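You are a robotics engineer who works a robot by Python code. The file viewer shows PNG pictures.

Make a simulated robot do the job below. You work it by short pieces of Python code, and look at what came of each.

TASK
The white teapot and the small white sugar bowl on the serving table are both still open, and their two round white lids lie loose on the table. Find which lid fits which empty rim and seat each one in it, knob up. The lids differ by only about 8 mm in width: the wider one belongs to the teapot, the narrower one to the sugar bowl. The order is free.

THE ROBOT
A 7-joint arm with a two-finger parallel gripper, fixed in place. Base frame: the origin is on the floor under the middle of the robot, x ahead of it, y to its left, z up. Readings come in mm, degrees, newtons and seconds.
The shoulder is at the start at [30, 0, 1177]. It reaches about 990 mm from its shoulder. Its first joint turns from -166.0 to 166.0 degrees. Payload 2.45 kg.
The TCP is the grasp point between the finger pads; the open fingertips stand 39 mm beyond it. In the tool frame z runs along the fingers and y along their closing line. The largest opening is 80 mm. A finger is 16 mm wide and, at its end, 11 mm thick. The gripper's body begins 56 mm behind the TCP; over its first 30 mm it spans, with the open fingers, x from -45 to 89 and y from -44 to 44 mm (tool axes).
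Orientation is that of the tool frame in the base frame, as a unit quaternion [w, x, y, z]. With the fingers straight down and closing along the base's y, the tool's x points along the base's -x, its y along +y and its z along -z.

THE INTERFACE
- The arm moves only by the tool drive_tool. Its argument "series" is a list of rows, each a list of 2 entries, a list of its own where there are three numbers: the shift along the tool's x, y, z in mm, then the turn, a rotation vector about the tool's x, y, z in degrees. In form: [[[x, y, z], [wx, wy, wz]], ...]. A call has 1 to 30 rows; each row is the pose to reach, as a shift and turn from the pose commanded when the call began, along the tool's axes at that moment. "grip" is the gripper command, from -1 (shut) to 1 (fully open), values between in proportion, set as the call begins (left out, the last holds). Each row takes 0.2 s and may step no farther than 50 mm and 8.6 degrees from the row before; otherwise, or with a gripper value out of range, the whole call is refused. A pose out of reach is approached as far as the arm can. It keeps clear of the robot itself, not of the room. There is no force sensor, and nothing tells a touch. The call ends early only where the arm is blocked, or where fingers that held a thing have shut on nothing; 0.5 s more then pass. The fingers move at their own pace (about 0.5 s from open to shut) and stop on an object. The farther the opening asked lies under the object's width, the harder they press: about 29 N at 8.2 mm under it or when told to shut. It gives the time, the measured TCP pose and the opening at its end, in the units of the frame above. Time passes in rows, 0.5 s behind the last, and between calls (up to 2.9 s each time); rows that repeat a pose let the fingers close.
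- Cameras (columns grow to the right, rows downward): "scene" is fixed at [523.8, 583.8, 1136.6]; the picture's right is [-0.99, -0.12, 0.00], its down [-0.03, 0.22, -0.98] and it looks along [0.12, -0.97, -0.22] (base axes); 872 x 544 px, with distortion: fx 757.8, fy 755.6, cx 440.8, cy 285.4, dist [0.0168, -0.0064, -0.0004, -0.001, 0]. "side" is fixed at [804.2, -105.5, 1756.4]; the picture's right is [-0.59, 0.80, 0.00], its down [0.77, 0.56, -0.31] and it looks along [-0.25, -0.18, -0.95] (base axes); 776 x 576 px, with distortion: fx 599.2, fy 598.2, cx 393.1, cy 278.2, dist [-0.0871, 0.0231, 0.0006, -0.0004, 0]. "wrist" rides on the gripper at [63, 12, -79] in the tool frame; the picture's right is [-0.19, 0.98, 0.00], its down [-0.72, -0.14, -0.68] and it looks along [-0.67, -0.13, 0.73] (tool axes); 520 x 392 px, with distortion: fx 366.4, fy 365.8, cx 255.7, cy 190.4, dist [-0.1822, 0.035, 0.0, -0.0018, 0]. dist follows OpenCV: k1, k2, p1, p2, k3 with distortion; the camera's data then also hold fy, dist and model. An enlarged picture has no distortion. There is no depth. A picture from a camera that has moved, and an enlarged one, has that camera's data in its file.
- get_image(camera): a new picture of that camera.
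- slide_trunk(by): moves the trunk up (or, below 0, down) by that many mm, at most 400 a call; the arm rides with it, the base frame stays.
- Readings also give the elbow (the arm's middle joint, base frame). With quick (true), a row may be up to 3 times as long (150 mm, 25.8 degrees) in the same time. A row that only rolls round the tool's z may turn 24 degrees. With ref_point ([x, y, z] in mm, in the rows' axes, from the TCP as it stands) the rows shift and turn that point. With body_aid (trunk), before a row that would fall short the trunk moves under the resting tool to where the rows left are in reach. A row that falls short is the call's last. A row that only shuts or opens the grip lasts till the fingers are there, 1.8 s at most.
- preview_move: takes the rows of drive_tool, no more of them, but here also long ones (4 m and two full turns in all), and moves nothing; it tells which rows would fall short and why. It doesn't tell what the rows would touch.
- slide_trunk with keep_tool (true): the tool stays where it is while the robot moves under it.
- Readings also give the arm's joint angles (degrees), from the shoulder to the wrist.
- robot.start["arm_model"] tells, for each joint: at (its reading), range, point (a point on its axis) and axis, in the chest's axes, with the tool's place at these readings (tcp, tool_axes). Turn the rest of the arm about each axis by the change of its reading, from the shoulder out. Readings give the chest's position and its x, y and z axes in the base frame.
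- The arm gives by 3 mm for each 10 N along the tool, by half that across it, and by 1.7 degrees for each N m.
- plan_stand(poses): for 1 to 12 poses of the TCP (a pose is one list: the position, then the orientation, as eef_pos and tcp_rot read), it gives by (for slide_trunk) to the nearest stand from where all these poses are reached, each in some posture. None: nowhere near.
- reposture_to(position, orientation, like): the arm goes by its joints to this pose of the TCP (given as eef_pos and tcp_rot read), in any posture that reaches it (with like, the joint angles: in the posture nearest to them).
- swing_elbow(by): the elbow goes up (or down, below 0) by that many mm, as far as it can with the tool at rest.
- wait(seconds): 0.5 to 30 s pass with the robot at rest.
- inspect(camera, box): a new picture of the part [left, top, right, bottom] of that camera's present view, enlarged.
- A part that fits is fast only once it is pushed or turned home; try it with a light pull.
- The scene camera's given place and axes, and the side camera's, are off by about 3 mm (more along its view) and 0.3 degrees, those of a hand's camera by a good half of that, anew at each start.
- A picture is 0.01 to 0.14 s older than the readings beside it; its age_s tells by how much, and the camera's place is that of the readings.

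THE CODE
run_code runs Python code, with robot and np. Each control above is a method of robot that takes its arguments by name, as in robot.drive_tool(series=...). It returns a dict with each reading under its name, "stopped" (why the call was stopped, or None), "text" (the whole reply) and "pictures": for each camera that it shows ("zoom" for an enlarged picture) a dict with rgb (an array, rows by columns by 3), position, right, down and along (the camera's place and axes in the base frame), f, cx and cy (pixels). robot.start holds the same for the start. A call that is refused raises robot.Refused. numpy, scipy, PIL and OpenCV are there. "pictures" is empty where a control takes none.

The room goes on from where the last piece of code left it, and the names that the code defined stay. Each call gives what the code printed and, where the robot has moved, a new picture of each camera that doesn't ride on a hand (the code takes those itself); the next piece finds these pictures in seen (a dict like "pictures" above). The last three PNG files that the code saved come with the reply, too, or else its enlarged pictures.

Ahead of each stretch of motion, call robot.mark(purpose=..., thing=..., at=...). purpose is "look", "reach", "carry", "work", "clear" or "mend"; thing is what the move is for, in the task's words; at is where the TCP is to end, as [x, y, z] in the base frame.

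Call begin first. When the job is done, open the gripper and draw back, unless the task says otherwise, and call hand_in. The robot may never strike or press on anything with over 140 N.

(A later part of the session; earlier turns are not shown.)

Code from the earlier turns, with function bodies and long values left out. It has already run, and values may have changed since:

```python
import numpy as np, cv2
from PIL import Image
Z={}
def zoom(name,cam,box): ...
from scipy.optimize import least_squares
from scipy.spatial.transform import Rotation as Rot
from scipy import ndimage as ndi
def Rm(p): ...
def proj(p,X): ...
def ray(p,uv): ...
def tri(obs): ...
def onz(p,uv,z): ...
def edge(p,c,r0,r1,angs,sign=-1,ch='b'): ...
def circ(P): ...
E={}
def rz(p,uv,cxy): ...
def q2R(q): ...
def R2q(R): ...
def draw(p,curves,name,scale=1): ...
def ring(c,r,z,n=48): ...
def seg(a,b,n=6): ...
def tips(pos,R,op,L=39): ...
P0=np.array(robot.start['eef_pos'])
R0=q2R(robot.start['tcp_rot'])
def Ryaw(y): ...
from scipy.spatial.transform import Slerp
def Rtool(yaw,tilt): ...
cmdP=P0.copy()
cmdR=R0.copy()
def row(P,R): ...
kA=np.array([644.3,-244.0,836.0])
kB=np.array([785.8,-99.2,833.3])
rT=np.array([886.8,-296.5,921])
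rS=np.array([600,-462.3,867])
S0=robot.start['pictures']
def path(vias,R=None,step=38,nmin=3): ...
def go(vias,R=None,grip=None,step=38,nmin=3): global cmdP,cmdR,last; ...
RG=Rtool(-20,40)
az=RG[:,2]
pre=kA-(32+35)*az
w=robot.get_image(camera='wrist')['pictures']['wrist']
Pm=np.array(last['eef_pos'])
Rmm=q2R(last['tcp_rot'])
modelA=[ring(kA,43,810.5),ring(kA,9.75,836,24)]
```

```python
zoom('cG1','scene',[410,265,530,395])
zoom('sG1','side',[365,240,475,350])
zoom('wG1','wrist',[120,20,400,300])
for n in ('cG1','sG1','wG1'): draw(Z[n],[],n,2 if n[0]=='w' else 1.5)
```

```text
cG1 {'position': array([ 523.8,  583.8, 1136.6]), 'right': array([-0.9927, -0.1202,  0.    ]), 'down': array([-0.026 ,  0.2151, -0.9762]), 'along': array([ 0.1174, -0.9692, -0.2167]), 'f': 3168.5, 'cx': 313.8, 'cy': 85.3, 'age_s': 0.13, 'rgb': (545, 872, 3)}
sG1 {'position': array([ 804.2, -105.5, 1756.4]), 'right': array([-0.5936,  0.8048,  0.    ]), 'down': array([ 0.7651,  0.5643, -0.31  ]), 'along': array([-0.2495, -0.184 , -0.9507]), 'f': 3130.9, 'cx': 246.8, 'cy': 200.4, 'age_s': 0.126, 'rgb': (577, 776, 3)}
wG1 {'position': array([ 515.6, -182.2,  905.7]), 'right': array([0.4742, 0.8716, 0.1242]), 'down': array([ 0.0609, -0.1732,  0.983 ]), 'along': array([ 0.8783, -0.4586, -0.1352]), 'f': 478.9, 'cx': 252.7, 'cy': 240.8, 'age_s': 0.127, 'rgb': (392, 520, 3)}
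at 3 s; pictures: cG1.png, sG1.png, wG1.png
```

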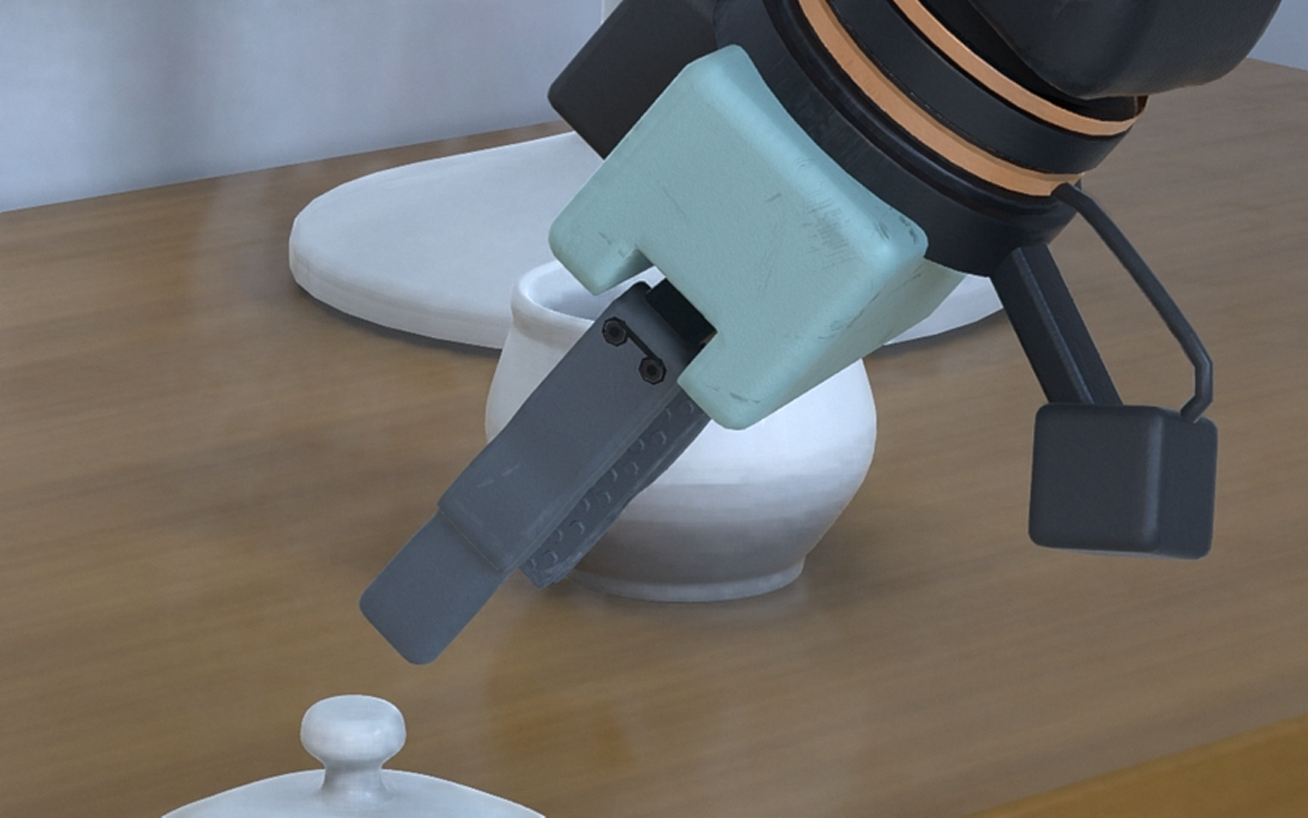

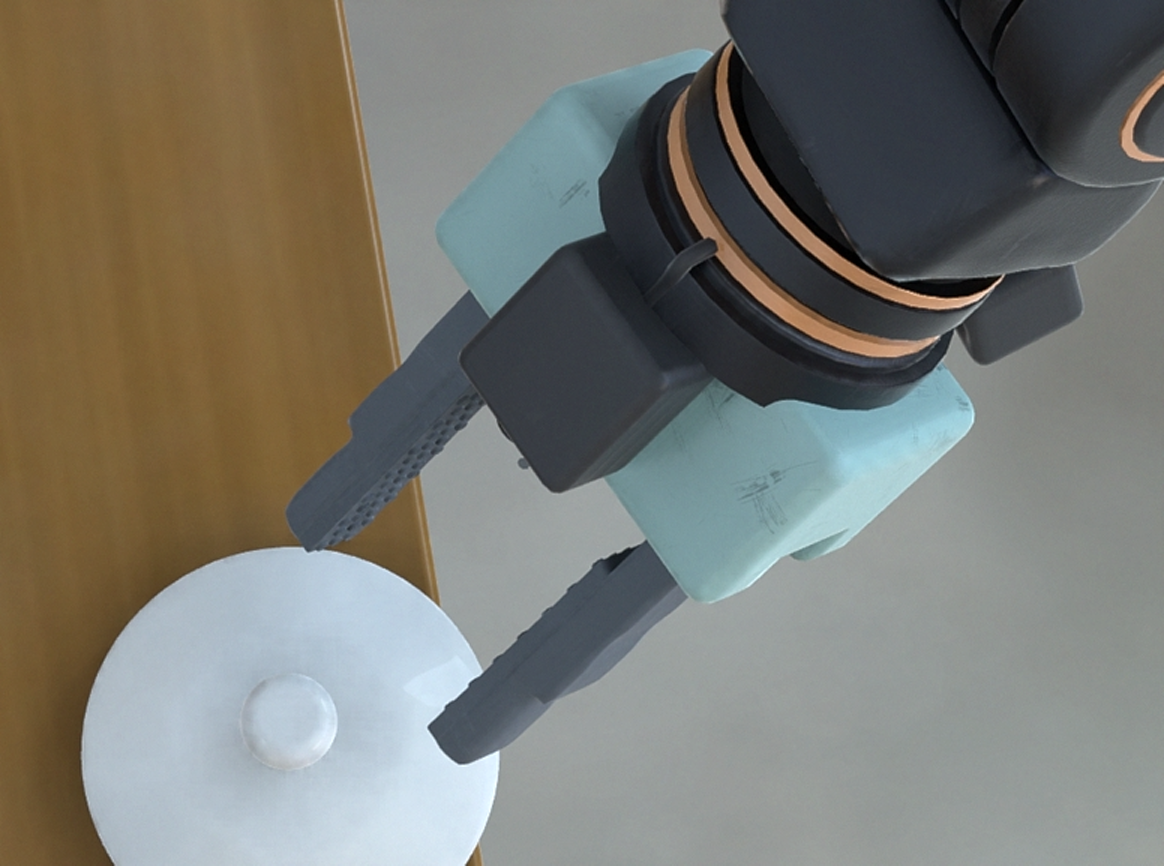

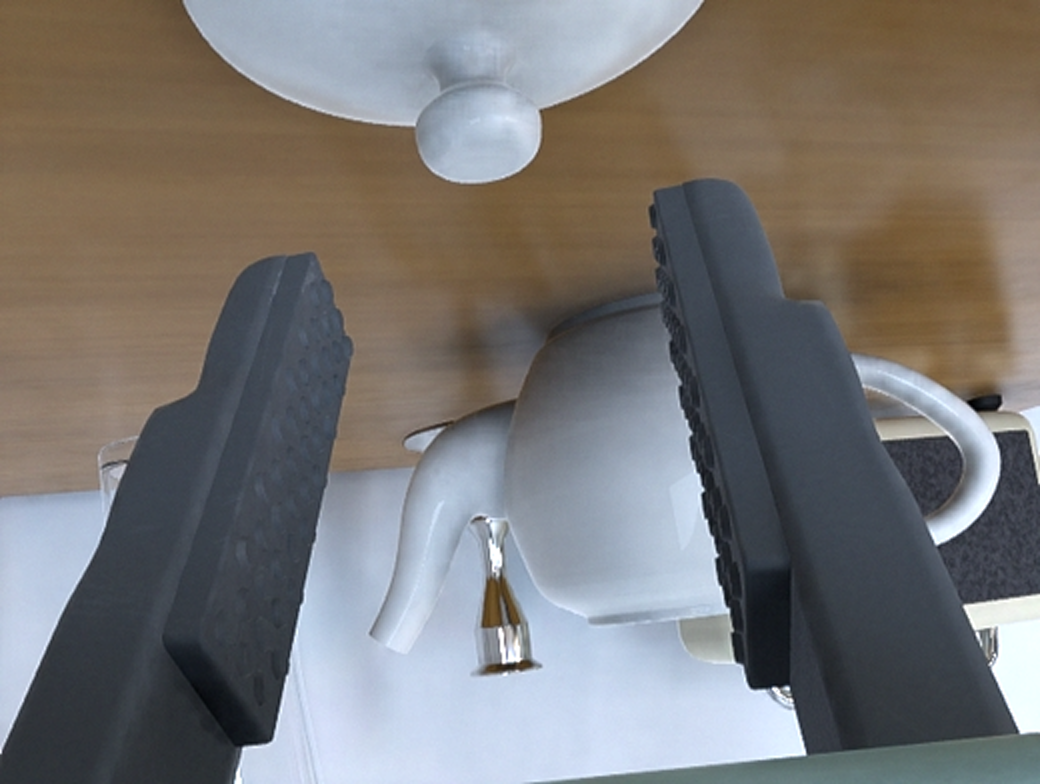

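```python
def sc(uv,s): return (np.array(uv,float)+.5)/s-.5
POSE={0:(P0,R0,80.0),1:(Pm.copy(),Rmm.copy(),40.1)}
def corr(p,cam,x,Rt=None):
    i={'c':0,'s':6,'w':12}[cam]; dt=x[i:i+3]; dr=x[i+3:i+6]
    if cam=='w': dt=Rt@dt; dr=Rt@dr
    M=Rot.from_rotvec(dr,degrees=True).as_matrix(); q=dict(p); q['position']=p['position']+dt
    for k in('right','down','along'): q[k]=M@p[k]
    return q
W0=S0['wrist']
FO=[(W0,'w',0,'tip',1,-1,sc((275,195),2),1),(W0,'w',0,'tip',-1,-1,sc((304,266),2),1.5),(W0,'w',0,'tip',1,1,sc((731,113),2),1),
(W0,'w',0,'rear',1,-1,sc((160,440),2),1.5),(W0,'w',0,'rear',-1,-1,sc((215,508),2),1.5),(W0,'w',0,'rear',1,1,sc((856,333),2),1.5),(W0,'w',0,'rear',-1,1,sc((838,426),2),1.5),
(Z['wG1'],'w',1,'tip',1,-1,sc((314,252),2),1),(Z['wG1'],'w',1,'tip',-1,-1,sc((351,348),2),2),(Z['wG1'],'w',1,'tip',1,1,sc((654,191),2),1),
(Z['wG1'],'w',1,'rear',1,-1,sc((197,640),2),2),(Z['wG1'],'w',1,'rear',-1,-1,sc((272,742),2),2),(Z['wG1'],'w',1,'rear',1,1,sc((748,572),2),2),(Z['wG1'],'w',1,'rear',-1,1,sc((751,689),2),2),
(Z['cG'],'c',0,'tip',-1,-1,(341,463),2),(Z['cG'],'c',0,'tip',1,-1,(398,464),2),(Z['cG'],'c',0,'rear',-1,-1,(356,237),2),(Z['cG'],'c',0,'rear',1,-1,(416,238),2),
(Z['cG'],'c',0,'scr',-1,1,(455,171),2),(Z['cG'],'c',0,'scr',1,1,(498,171),2),
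(Z['cG1'],'c',1,'scr',-1,1,sc((614,331),1.5),1.5),(Z['cG1'],'c',1,'scr',1,1,sc((652,370),1.5),1.5),(Z['cG1'],'c',1,'tip',1,-1,sc((540,589),1.5),1.5),
(Z['sG1'],'s',1,'tip',-1,-1,sc((307,551),1.5),1.5),(Z['sG1'],'s',1,'tip',-1,1,sc((427,727),1.5),1.5),
(Z['sG'],'s',0,'tip',-1,-1,(137,337),2),(Z['sG'],'s',0,'tip',-1,1,(395,501),2)]
OO={'kA':[(Z['sA'],'s',0,(387,257.5),1),(Z['cA'],'c',0,(436,156),2),(Z['wG1'],'w',1,sc((478.5,132),2),1)],
'kB':[(Z['sB'],'s',0,(387.5,284.5),1),(Z['cB'],'c',0,(435,143),2),(W0,'w',0,sc((402,508),2),.7)],
'T':[(Z['sT'],'s',0,(353.5,269.3),1),(Z['cT'],'c',0,(449,124),2)],
'S':[(Z['sS'],'s',0,(376.5,252),2),(Z['cS'],'c',0,(441.5,140),3)],
'spout':[(S0['side'],'s',0,(208,358),.7),(Z['cT'],'c',0,(706,56),2),(Z['wG1'],'w',1,sc((388,645),2),1)],
'cand':[(S0['side'],'s',0,(97.5,436),.7),(S0['scene'],'c',0,(193,254),.7),(Z['wG1'],'w',1,sc((507,670),2),1)]}
names=list(OO)
def fpt(x,k,kind,sx,sy):
    P,R,op=POSE[k]; L=x[18+k]; wt,wr,pl,yo,xs,ys,zs=x[20:27]
    v={'tip':(sx*wt,sy*(op/2+yo),L),'rear':(sx*wr,sy*(op/2+yo),L-pl),'scr':(sx*xs,sy*(op/2+ys),L-zs)}[kind]
    return P+R@np.array(v)
x0=np.r_[np.zeros(18),39,27,7.5,8,60,.5,5,15,80,np.concatenate([tri([(o[0],o[3]) for o in OO[n]])[0] for n in names])]
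sig=np.r_[[2.5]*3,[.2]*3,[2.5]*3,[.2]*3,[1.3]*3,[.15]*3,.5,10,1,1,10,1,2,8,10]
def res(x):
    r=[(x[:27]-x0[:27])/sig]
    for p,c,k,kind,sx,sy,uv,s in FO: r.append((proj(corr(p,c,x,POSE[k][1]),fpt(x,k,kind,sx,sy))[0]-uv)/s)
    for i,n in enumerate(names):
        for p,c,k,uv,s in OO[n]: r.append((proj(corr(p,c,x,POSE[k][1]),x[27+3*i:30+3*i])[0]-uv)/s)
    return np.concatenate(r)
sol=least_squares(res,x0,loss='soft_l1');X=sol.x
np.set_printoptions(suppress=True,precision=2,linewidth=150)
print(X[:18].reshape(3,6),X[18:27]);print(dict(zip(names,X[27:].reshape(-1,3))));print(sol.fun[27:].reshape(-1,2).T)
print(np.sqrt(np.diag(np.linalg.inv(sol.jac.T@sol.jac)))[27:].reshape(-1,3))
print('knob in tool',Rmm.T@(X[27:30]-Pm))
```

```text
[[-1.12 -1.61 -0.86  0.06  0.38 -0.14]
 [-1.14 -0.27  0.51  0.01  0.08 -0.01]
 [-1.66 -0.17 -1.25 -0.11  0.01 -0.05]] [39.58 26.71  7.51  7.46 59.76  1.01  4.55 15.17 77.73]
{'kA': array([ 640.64, -244.43,  834.06]), 'kB': array([782.94, -99.27, 830.48]), 'T': array([ 884.87, -297.56,  914.23]), 'S': array([ 596.32, -464.12,  861.99]), 'spout': array([ 834.55, -410.24,  914.02]), 'cand': array([1005.63, -452.1 ,  938.48])}
[[ 1.92  1.32  1.93  1.78  1.71  2.82  3.42 -2.08 -1.08 -1.7   0.04 -1.5  -0.93 -0.51 -0.44 -0.23  0.21 -0.56 -0.16  0.14  0.43  0.15  0.32 -0.3
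  -0.24  0.63 -0.1   0.05  0.2  -0.28 -0.12  0.19  1.24  0.05 -0.49  0.1  -0.29  0.12 -0.1  -0.21  0.33 -0.2  -0.52]
 [-0.09 -1.47 -0.1  -1.58  0.33  0.59  0.69  0.4   0.79 -0.08  0.09  0.26 -0.58 -0.18 -0.17 -0.01  0.18 -0.   -0.27 -0.12  0.63  0.5  -0.4  -0.02
  -0.11 -0.01 -0.31  0.32 -0.07  0.07  0.01 -0.01  0.13 -0.19  0.02 -0.2   0.08  0.14  0.03  0.1   0.18 -1.01 -0.67]]
[[0.57 0.37 0.69]
 [0.69 0.41 0.91]
 [0.83 0.66 1.  ]
 [0.76 0.88 1.08]
 [1.01 1.01 0.8 ]
 [1.3  1.27 1.36]]
knob in tool [ 2.47 -1.63 65.66]
at 3 s; pictures: none, as the robot has not moved
```

```python
kA,kB,rT,rS=[X[27+3*i:30+3*i].copy() for i in range(4)]
tgt=cmdP+Rmm@(Rmm.T@(kA-Pm)-np.array([1.0,0,13.5]))
robot.mark(purpose='reach',thing='wider lid (teapot lid)',at=list(map(float,tgt)))
go([tgt],grip=28/40-1,step=16)
def look(tag,cbox,sbox,model=(),wbox=[150,40,370,260]):
    global Pm,Rmm
    Pm=np.array(last['eef_pos']);Rmm=q2R(last['tcp_rot'])
    for c,cam,b in (('c','scene',cbox),('s','side',sbox),('w','wrist',wbox)):
        p=robot.inspect(camera=cam,box=b)['pictures']['zoom']; Z[c+tag]=p; ZC[c+tag]=corr(p,c,X,Rmm)
        draw(ZC[c+tag],model,c+tag,2 if c=='w' else 1)
ZC={}
look('A2',[372,345,482,430],[338,286,428,376],[ring(kA,43,kA[2]-25.5),ring(kA,9.75,kA[2],16)])
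```

```text
clock: 4.9
eef_pos: [634.8, -243.5, 843.7]
tcp_rot: [0.335, 0.163, 0.926, -0.059]
opening: 28.0
joint angles: [27.1, 59.9, 6.2, 102.8, 4.1, -22.2, -10.3]
elbow: [361.2, -166.5, 1344.7]
joints allow a turn about the tool's z of: [300.0, -290.0]
trunk travel left (down, up): [-205.0, 335.0]
chest position: [0.6, -0.2, 1175.8]
chest axes: [[1.0, -0.001, -0.0002], [0.001, 1.0, 0.0001], [0.0002, -0.0001, 1.0]]
stopped None cmd [ 633.6 -241.8  846.3] rot err [0.07 0.21 0.03]
at 5 s; pictures: scene, side, cA2.png, sA2.png, wA2.png
```

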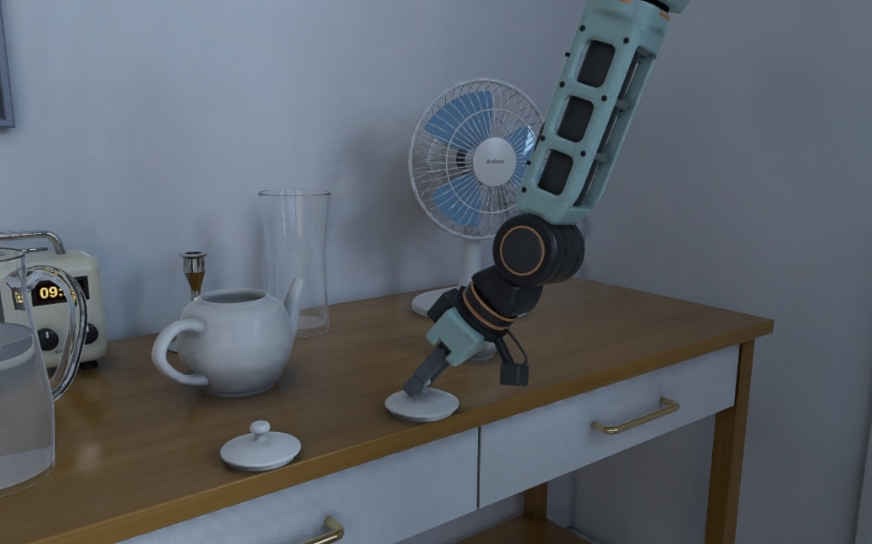

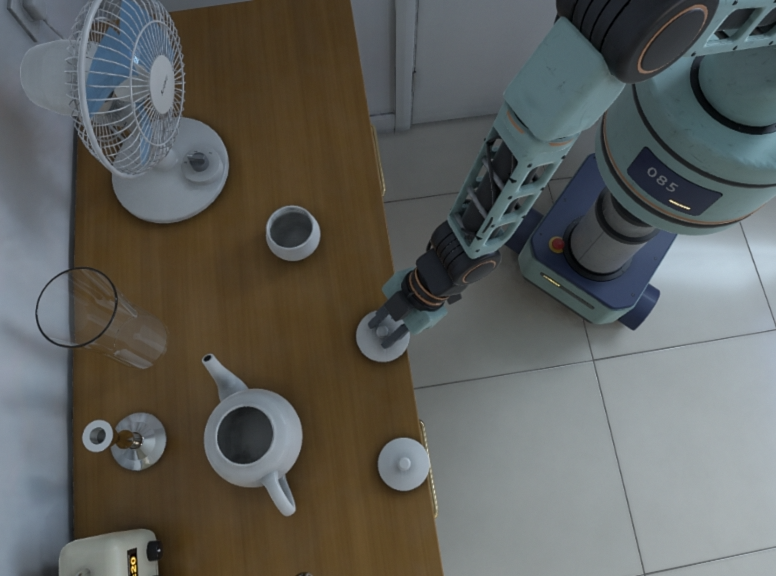

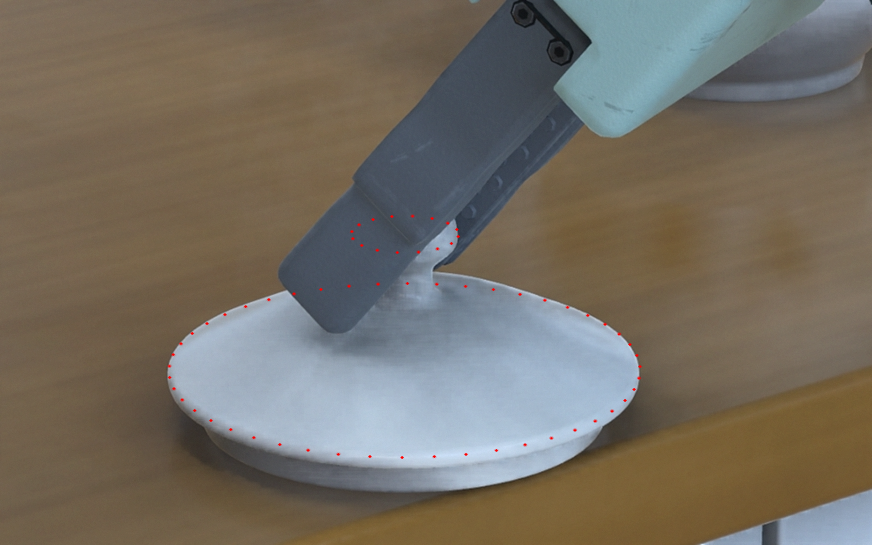

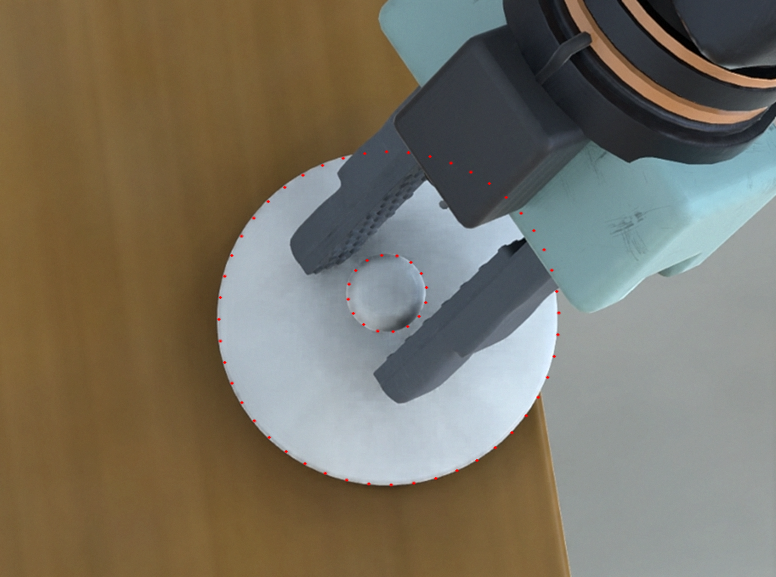

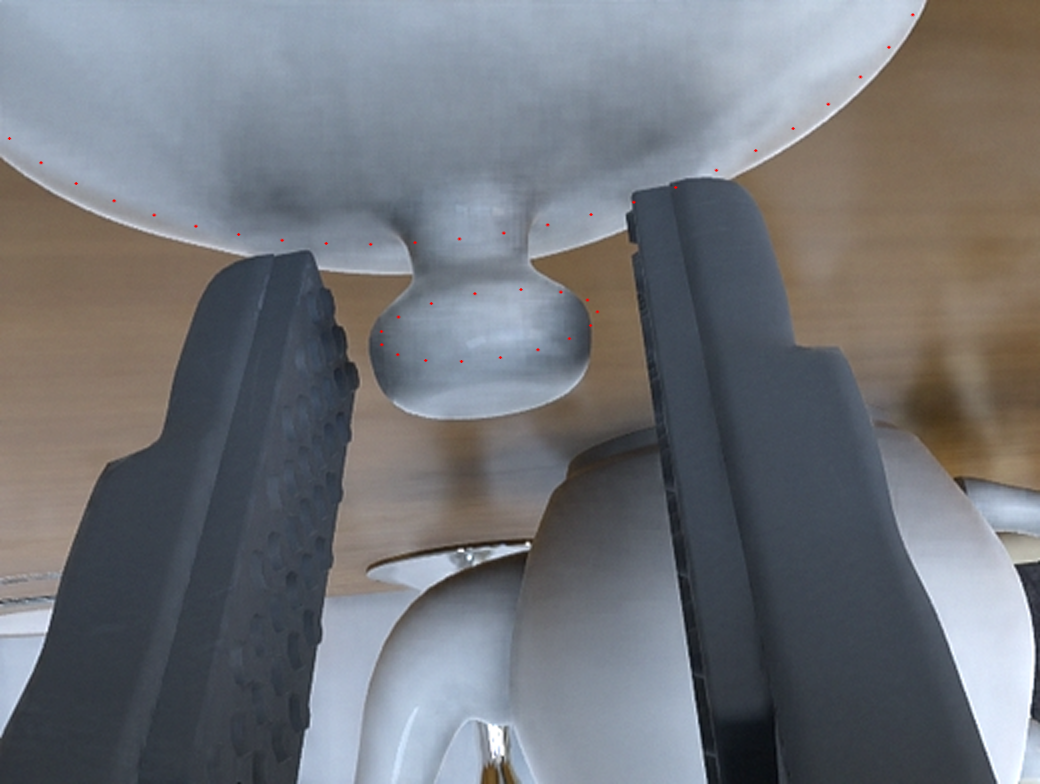

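```python
def fitfingers(obs,op):
    wt,wr,pl,yo,xs,ys,zs=X[20:27]
    def f(v):
        r=[]
        for n,kind,sx,sy,uv in obs:
            L=v[3]; q={'tip':(sx*wt,sy*(op/2+yo),L),'scr':(sx*xs,sy*(op/2+ys),L-zs)}.get(kind)
            if kind=='obj': P=sx-v[:3]
            else: P=Pm+Rmm@np.array(q)+(0 if n[0]=='w' else v[:3])
            r.append(proj(ZC[n],P)[0]-uv)
        return np.concatenate(r)
    s=least_squares(f,[0,0,0,22]); print(s.x,s.fun); return s.x
v=fitfingers([('cA2','scr',-1,1,(523,13)),('cA2','scr',1,1,(560,51)),('sA2','tip',-1,-1,(308,275)),('sA2','tip',-1,1,(373,375)),('wA2','tip',1,-1,sc((311,250),2)),('wA2','tip',1,1,sc((631,191),2)),('wA2','obj',kA,0,sc((481,338),2))],28)
print('knob in tool',Rmm.T@(kA-Pm-v[:3]), Rmm.T@(kA-Pm))
```

```text
[ 0.85  0.6  -1.07 20.54] [ 0.24 -0.39 -0.3   0.09 -1.03 -0.26  0.41 -0.89 -1.88 -0.92 -1.89  0.03 -0.89  0.63]
knob in tool [1.47 0.27 9.93] [ 1.71  1.12 11.13]
at 5 s; pictures: none, as the robot has not moved
```

```python
tgt=cmdP+RG@np.array([0.5,0.2,2.5])
robot.mark(purpose='reach',thing='wider lid (teapot lid)',at=list(map(float,tgt)))
go([tgt],grip=-1,nmin=4)
look('A3',[372,345,482,430],[338,286,428,376],[ring(kA,43,kA[2]-25.5),ring(kA,9.75,kA[2],16)])
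```

```text
clock: 6.7
eef_pos: [634.7, -242.3, 844.6]
tcp_rot: [0.334, 0.163, 0.927, -0.057]
opening: 19.8
joint angles: [27.3, 60.1, 6.3, 102.5, 3.9, -22.1, -10.3]
elbow: [358.9, -166.7, 1344.7]
joints allow a turn about the tool's z of: [300.0, -290.0]
trunk travel left (down, up): [-205.0, 335.0]
chest position: [0.7, 0.0, 1175.8]
chest axes: [[1.0, -0.0001, 0.0], [0.0001, 1.0, -0.0001], [0.0, 0.0001, 1.0]]
stopped None cmd [ 634.8 -242.   844.1] rot err [0.31 0.32 0.12]
at 7 s; pictures: scene, side, cA3.png, sA3.png, wA3.png
```

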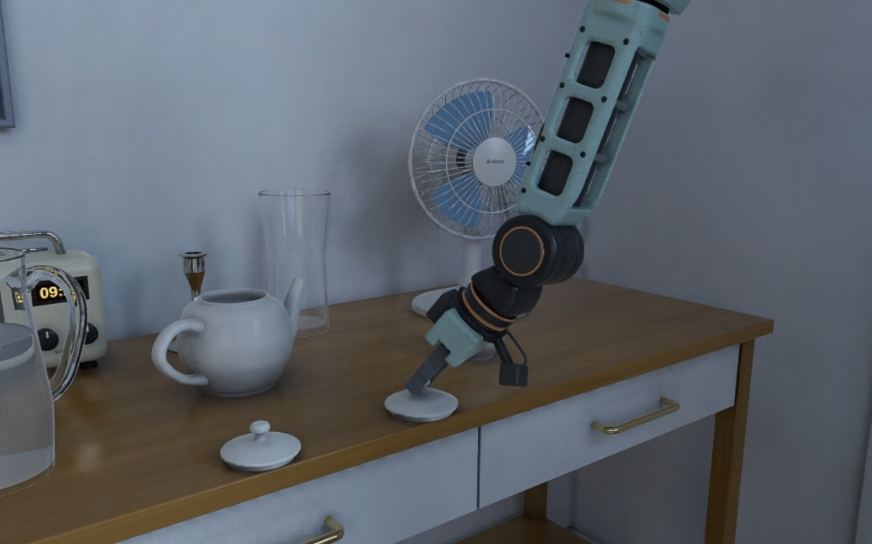

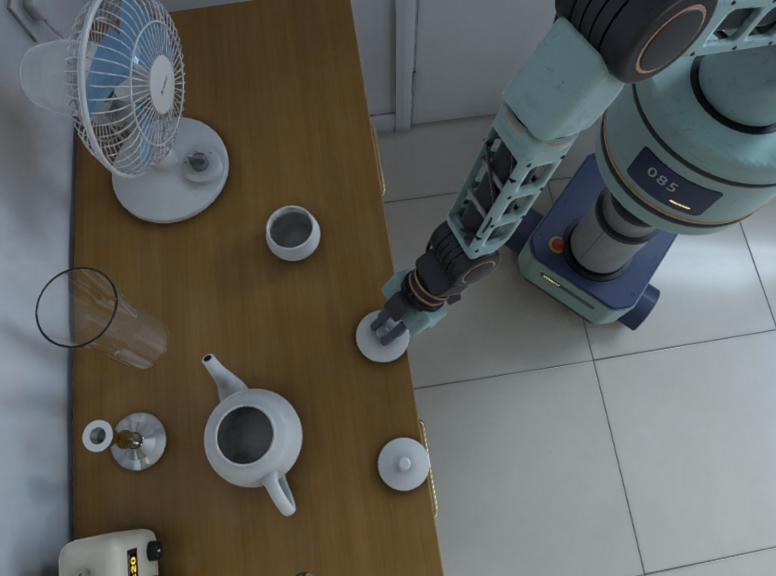

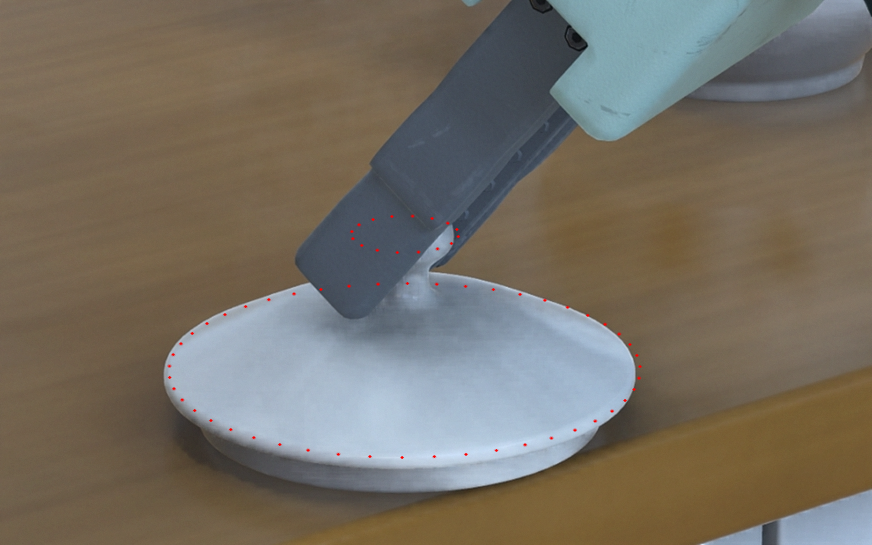

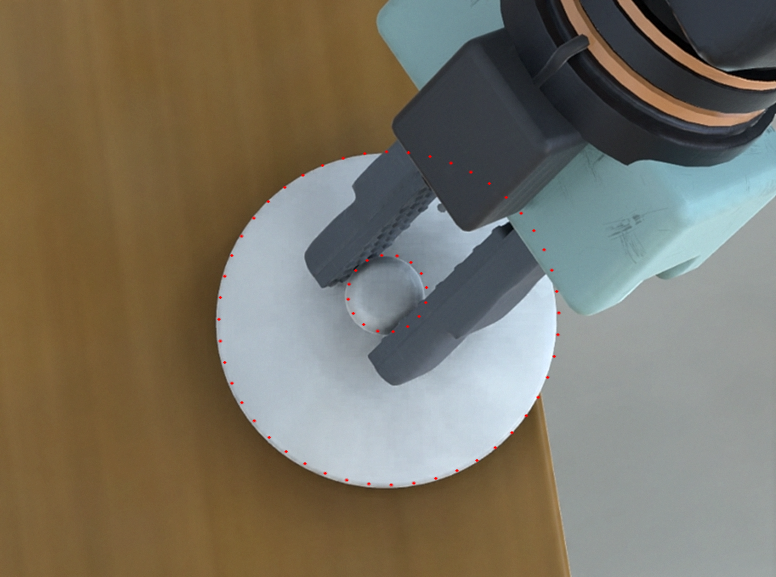

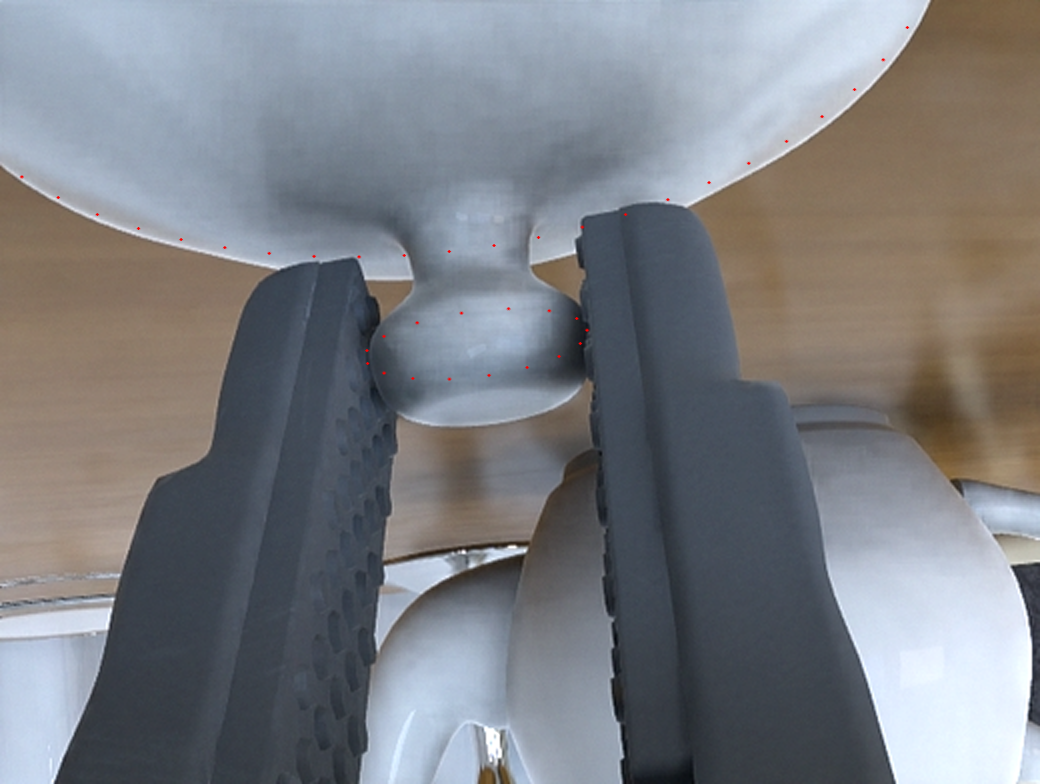

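```python
offA=kA+np.array([.7,0,0])-cmdP
hov=np.array([rT[0],rT[1],916+34.5+12])-offA
vias=[cmdP+[0,0,170],hov+[-50,10,50],hov]
for P,_ in path(vias): k=P+offA; print(round(np.hypot(*(k[:2]-rT[:2]))),round(k[2]-34.5),end=' | ')
assert all((P+offA)[2]-34.5>925 for P,_ in path(vias) if np.hypot(*((P+offA)[:2]-rT[:2]))<140)
print(robot.preview_move(series=[row(*x) for x in path(vias)])['text'])
robot.mark(purpose='carry',thing='wider lid (teapot lid)',at=list(map(float,hov-[0,0,19])))
go(vias)
def lidmodel(k,r,h): return [ring(k,r,k[2]-h),ring(k,9.75,k[2],16)]
look('T1',[180,235,290,320],[195,388,290,483],lidmodel(cmdP+offA,43,25.5)+[ring(rT,43.2,rT[2])],wbox=[110,0,390,240])
```

```text
249 805 | 248 819 | 245 840 | 237 866 | 221 894 | 196 919 | 165 938 | 130 950 | 95 955 | 63 953 | 35 947 | 15 939 | 4 931 | 0 928 | every row is in reach
clock: 10.4
eef_pos: [879.3, -295.0, 969.7]
tcp_rot: [0.338, 0.162, 0.925, -0.061]
opening: 19.8
joint angles: [17.0, 77.3, -6.9, 34.3, 8.6, 28.5, -2.3]
elbow: [412.5, -123.8, 1226.4]
joints allow a turn about the tool's z of: [190.0, -190.0]
trunk travel left (down, up): [-205.0, 335.0]
chest position: [1.1, -0.2, 1175.8]
chest axes: [[1.0, -0.0001, -0.0004], [0.0001, 1.0, 0.0001], [0.0004, -0.0001, 1.0]]
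stopped None cmd [ 878.3 -295.2  972.5] rot err [-0.24 -0.1   0.06]
at 10 s; pictures: scene, side, cT1.png, sT1.png, wT1.png
```

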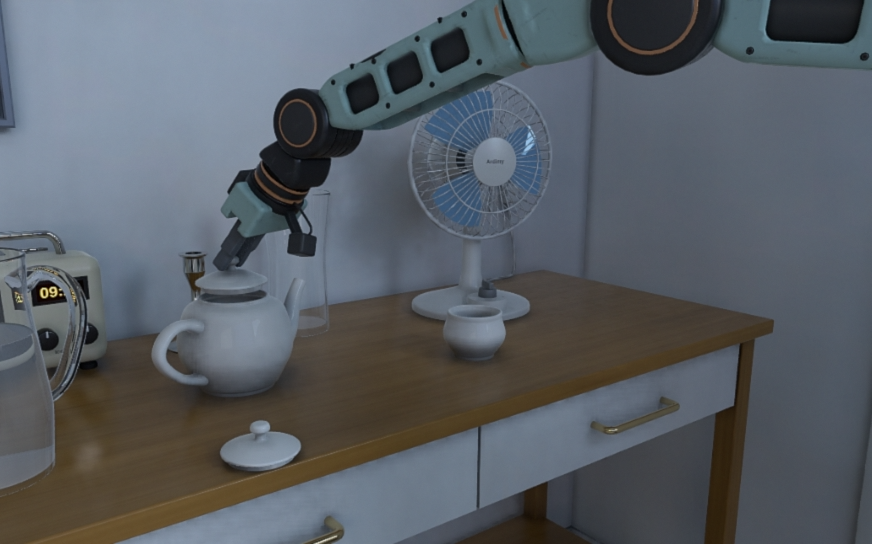

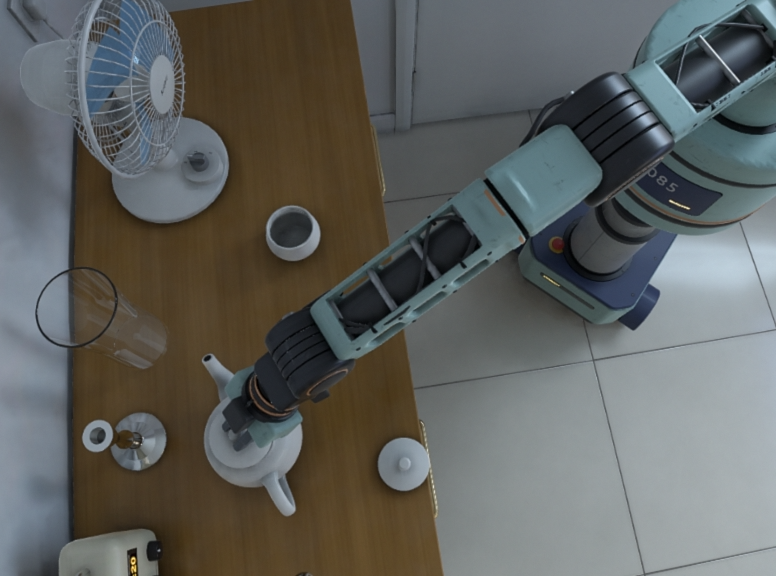

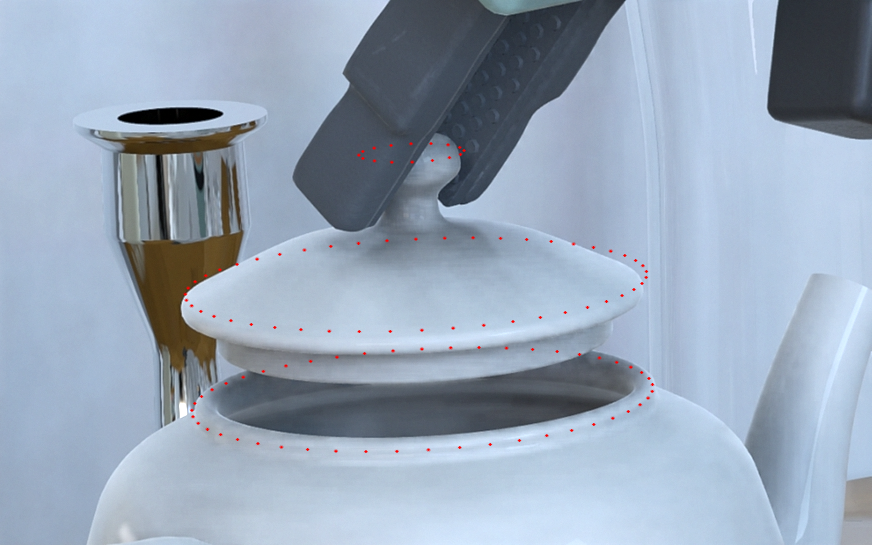

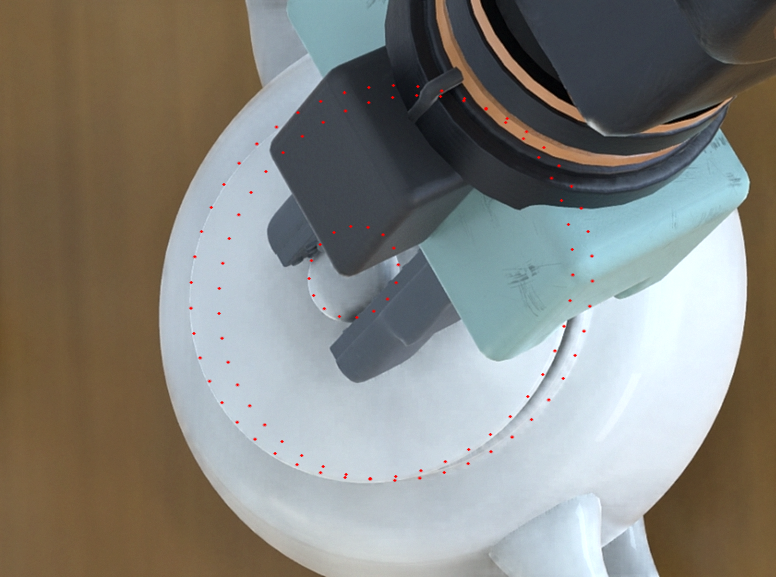

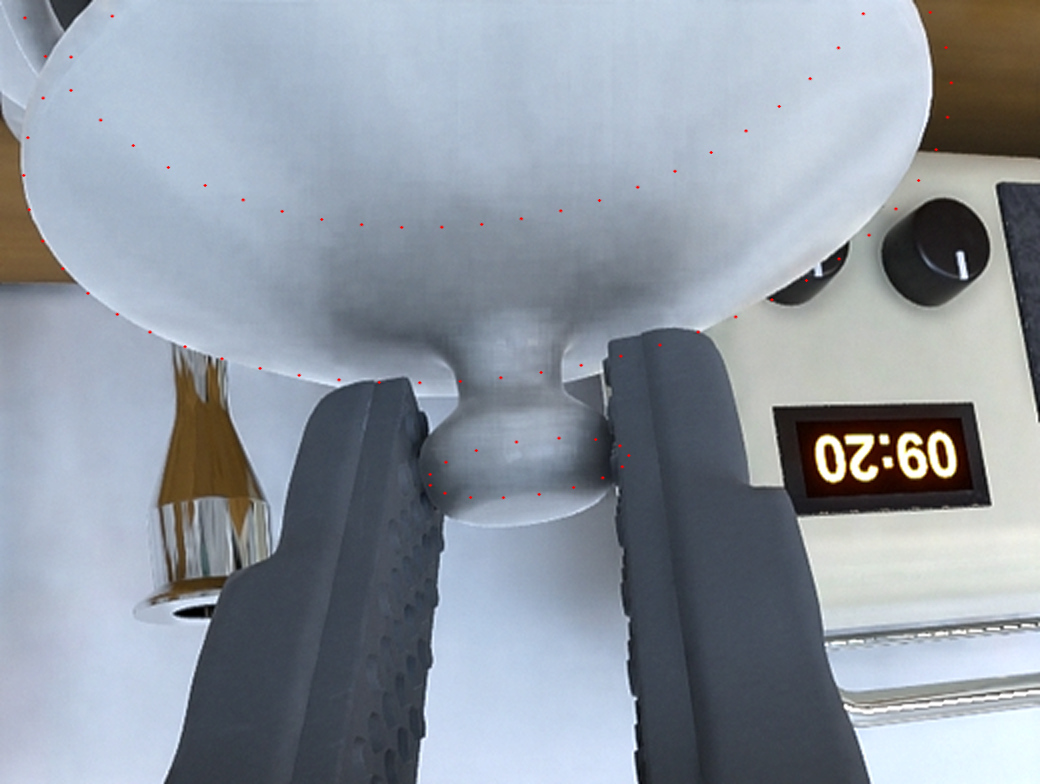

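```python
def fitring(obs,c0,r=None):
    def f(v):
        C=ring(v[:3],r if r else v[3],v[2],1440); out=[]
        for p,pts in obs:
            U=proj(p,C); cen=U.mean(0)
            for q in np.atleast_2d(pts):
                i=np.argmin(((U-q)**2).sum(1)); t=U[(i+1)%1440]-U[i-1]; n=np.array([t[1],-t[0]])/np.hypot(*t); out.append((q-U[i])@n)
        return np.array(out)
    s=least_squares(f,list(c0)+([] if r else [40]),loss='soft_l1',diff_step=1e-5); return s.x,np.median(abs(s.fun))
eL=edge(Z['sT1'],(381,284),184,206,np.arange(15,60,3),sign=-1)
def ridge(p,C,w=6):
    g=ndi.gaussian_filter(p['rgb'].astype(float).mean(2),.8); U=proj(p,C); return g,U
pts=np.r_[eL,[(190,300),(197,362),(222,412),(262,453),(320,478),(370,483),(202,232),(228,180),(262,140)]]
cl=tri([(ZC['sT1'],(381,284)),(ZC['cT1'],(412.5,298))])[0];print(cl)
for z in (933.5,934.5,935.5): print(z,circ(onz(ZC['sT1'],pts,z)))
print('lid scene',rz(ZC['cT1'],[(181,310),(644,286),(217,342),(613,322),(221,358),(609,337)],rT[:2]))
print('rim scene',rz(ZC['cT1'],[(193,413),(656,385),(216,410),(636,387)],rT[:2]))
pT=corr(Z['sT'],'s',X)
print('rim inner',fitring([(pT,E['sT']),(ZC['cT1'],[(216,410),(636,387)])],rT))
for z in (913,914,915): print(z,circ(onz(pT,E['sT'],z)))
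draw(Z['cT1'],[],'cT1');draw(Z['sT1'],[],'sT1')
```

```text
[ 886.21 -297.58  933.81]
933.5 (array([ 886.07, -297.85,   43.34]), np.float64(0.069))
934.5 (array([ 885.97, -297.62,   43.29]), np.float64(0.069))
935.5 (array([ 885.87, -297.39,   43.24]), np.float64(0.069))
lid scene [[ 43.9 934.3]
 [-42.5 934.4]
 [ 37.7 927.5]
 [-36.3 927.4]
 [ 37.2 924.4]
 [-35.4 924.5]]
rim scene [[ 42.9 914. ]
 [-43.9 914.5]
 [ 38.7 914.2]
 [-40.1 914.3]]
rim inner (array([ 884.58, -298.07,  914.06,   38.85]), np.float64(0.6977013912089569))
913 (array([ 884.71, -298.29,   38.85]), np.float64(0.161))
914 (array([ 884.61, -298.07,   38.8 ]), np.float64(0.161))
915 (array([ 884.51, -297.84,   38.75]), np.float64(0.161))
at 10 s; pictures: cT1.png, sT1.png
```

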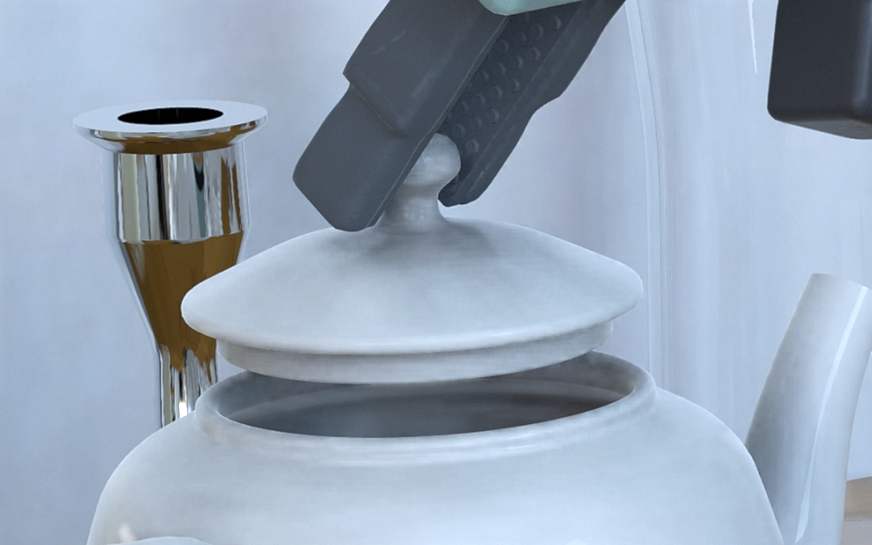

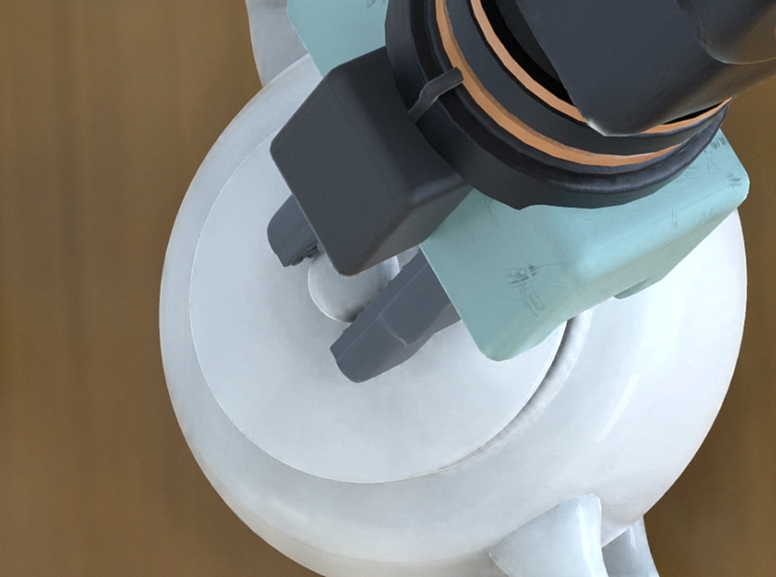

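```python
tgt=cmdP+[-1.1,-0.3,-18]
robot.mark(purpose='carry',thing='wider lid (teapot lid)',at=list(map(float,tgt)))
go([cmdP+[-1.1,-0.3,-4],tgt],nmin=5)
look('T2',[180,235,290,320],[195,388,290,483],[],wbox=[110,0,390,240])
```

```text
clock: 11.8
eef_pos: [876.8, -296.3, 953.4]
tcp_rot: [0.336, 0.162, 0.926, -0.06]
opening: 19.8
joint angles: [17.2, 78.8, -6.8, 33.9, 8.7, 27.5, -2.4]
elbow: [418.4, -124.3, 1217.9]
joints allow a turn about the tool's z of: [190.0, -190.0]
trunk travel left (down, up): [-205.0, 335.0]
chest position: [1.2, -0.2, 1175.8]
chest axes: [[1.0, -0.0001, -0.0005], [0.0001, 1.0, 0.0001], [0.0005, -0.0001, 1.0]]
stopped None cmd [ 877.2 -295.5  954.5] rot err [-0.09  0.13  0.11]
at 12 s; pictures: scene, side, cT2.png, sT2.png, wT2.png
```

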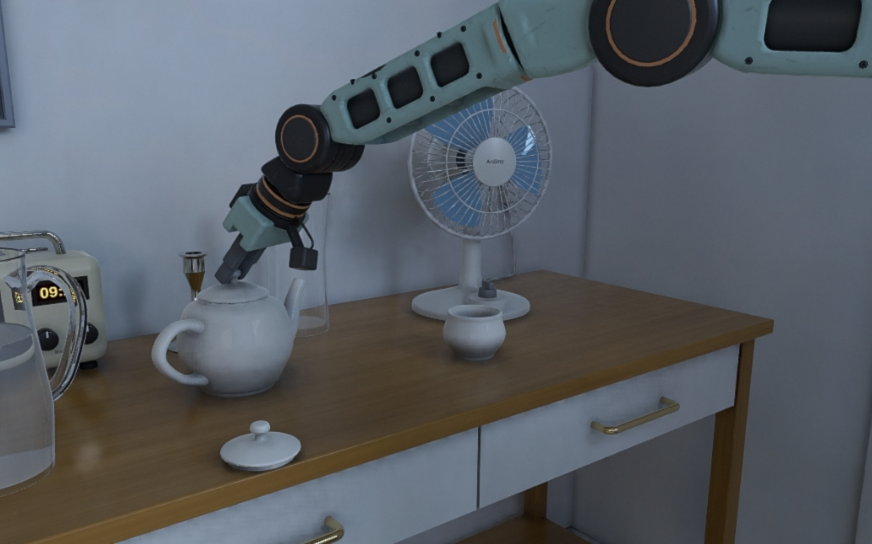

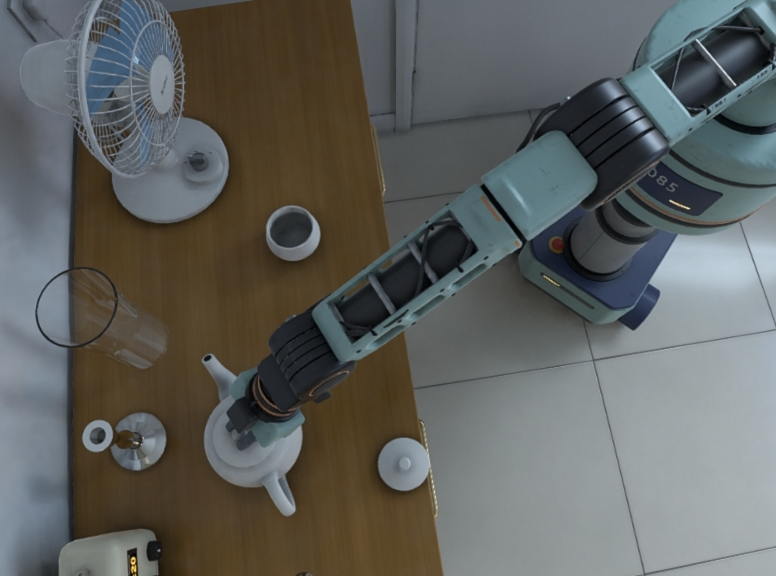

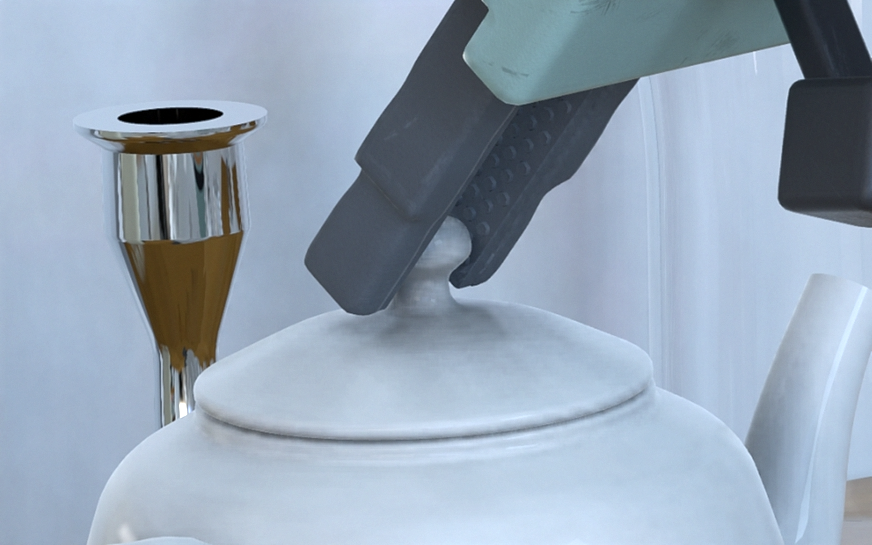

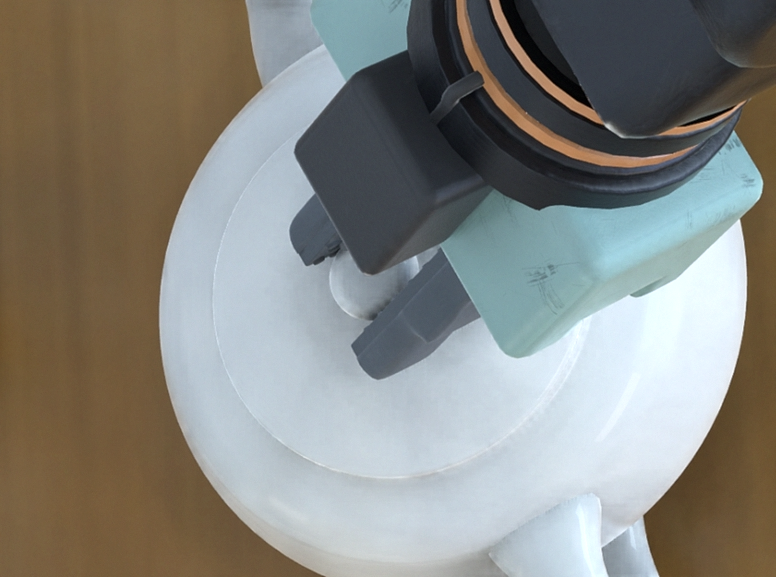

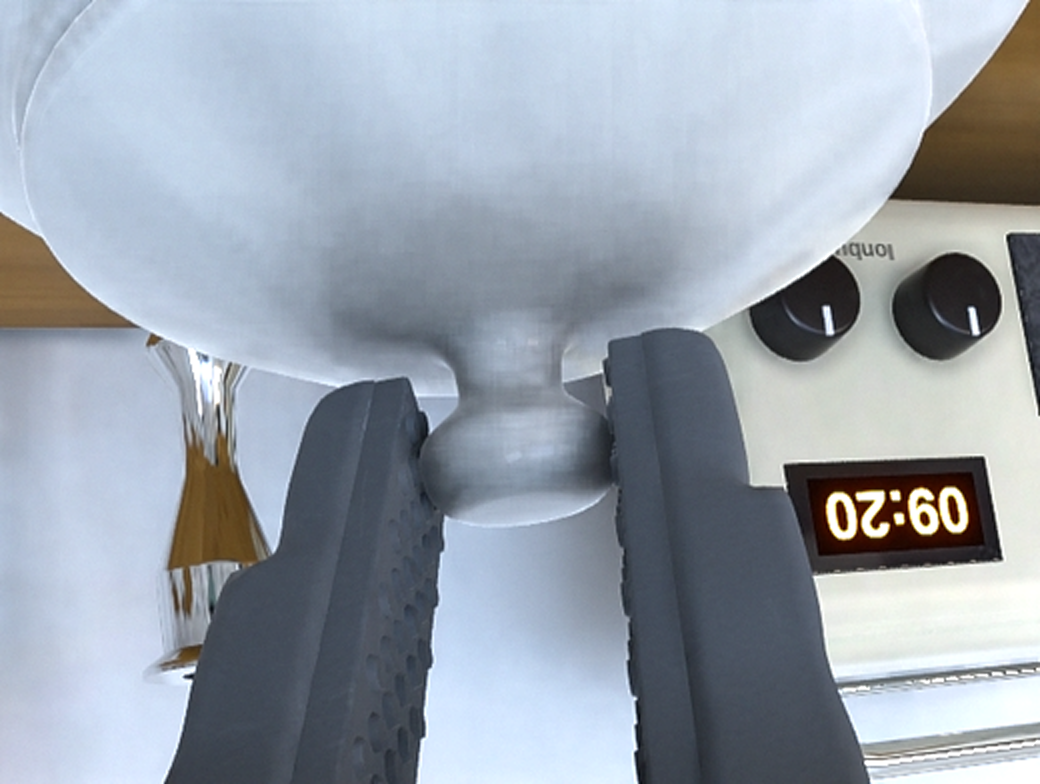

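```python
back=cmdP-35*az
robot.mark(purpose='clear',thing='wider lid (teapot lid)',at=list(map(float,back)))
last=robot.drive_tool(series=[[[0,0,0],[0,0,0]]],grip=28/40-1);print(last['opening'],last['stopped'])
assert last['opening']>25
go([back],nmin=3)
gB=kB-RG@np.array([1.2,0,10.5]); pre=gB-25*az
robot.mark(purpose='reach',thing='narrower lid (sugar bowl lid)',at=list(map(float,gB)))
go([cmdP+[-45,35,15],pre-75*az,pre],step=42)
look('B1',[205,380,325,480],[359,414,449,504],lidmodel(kB,39.1,22.5),wbox=[130,0,390,240])
```

```text
27.3 None
clock: 13.8
eef_pos: [856.0, -287.3, 979.2]
tcp_rot: [0.337, 0.162, 0.925, -0.061]
opening: 27.3
joint angles: [16.8, 70.1, -5.8, 48.2, 8.8, 21.8, -3.8]
elbow: [408.2, -116.2, 1278.8]
joints allow a turn about the tool's z of: [200.0, -200.0]
trunk travel left (down, up): [-205.0, 335.0]
chest position: [1.1, -0.2, 1175.8]
chest axes: [[1.0, -0.0001, -0.0004], [0.0001, 1.0, 0.0001], [0.0004, -0.0001, 1.0]]
stopped None cmd [ 856.1 -287.8  981.3] rot err [-0.22  0.    0.06]
clock: 16.5
eef_pos: [760.6, -92.4, 858.4]
tcp_rot: [0.336, 0.163, 0.926, -0.061]
opening: 27.3
joint angles: [-5.2, 65.7, -14.4, 84.2, 16.9, -6.9, 6.1]
elbow: [415.0, 24.8, 1307.9]
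joints allow a turn about the tool's z of: [290.0, -320.0]
trunk travel left (down, up): [-205.0, 335.0]
chest position: [1.0, -0.1, 1175.8]
chest axes: [[1.0, 0.0003, -0.0004], [-0.0003, 1.0, 0.0], [0.0004, 0.0, 1.0]]
stopped None cmd [762.4 -91.8 858.4] rot err [-0.16  0.14 -0.04]
at 16 s; pictures: scene, side, cB1.png, sB1.png, wB1.png
```

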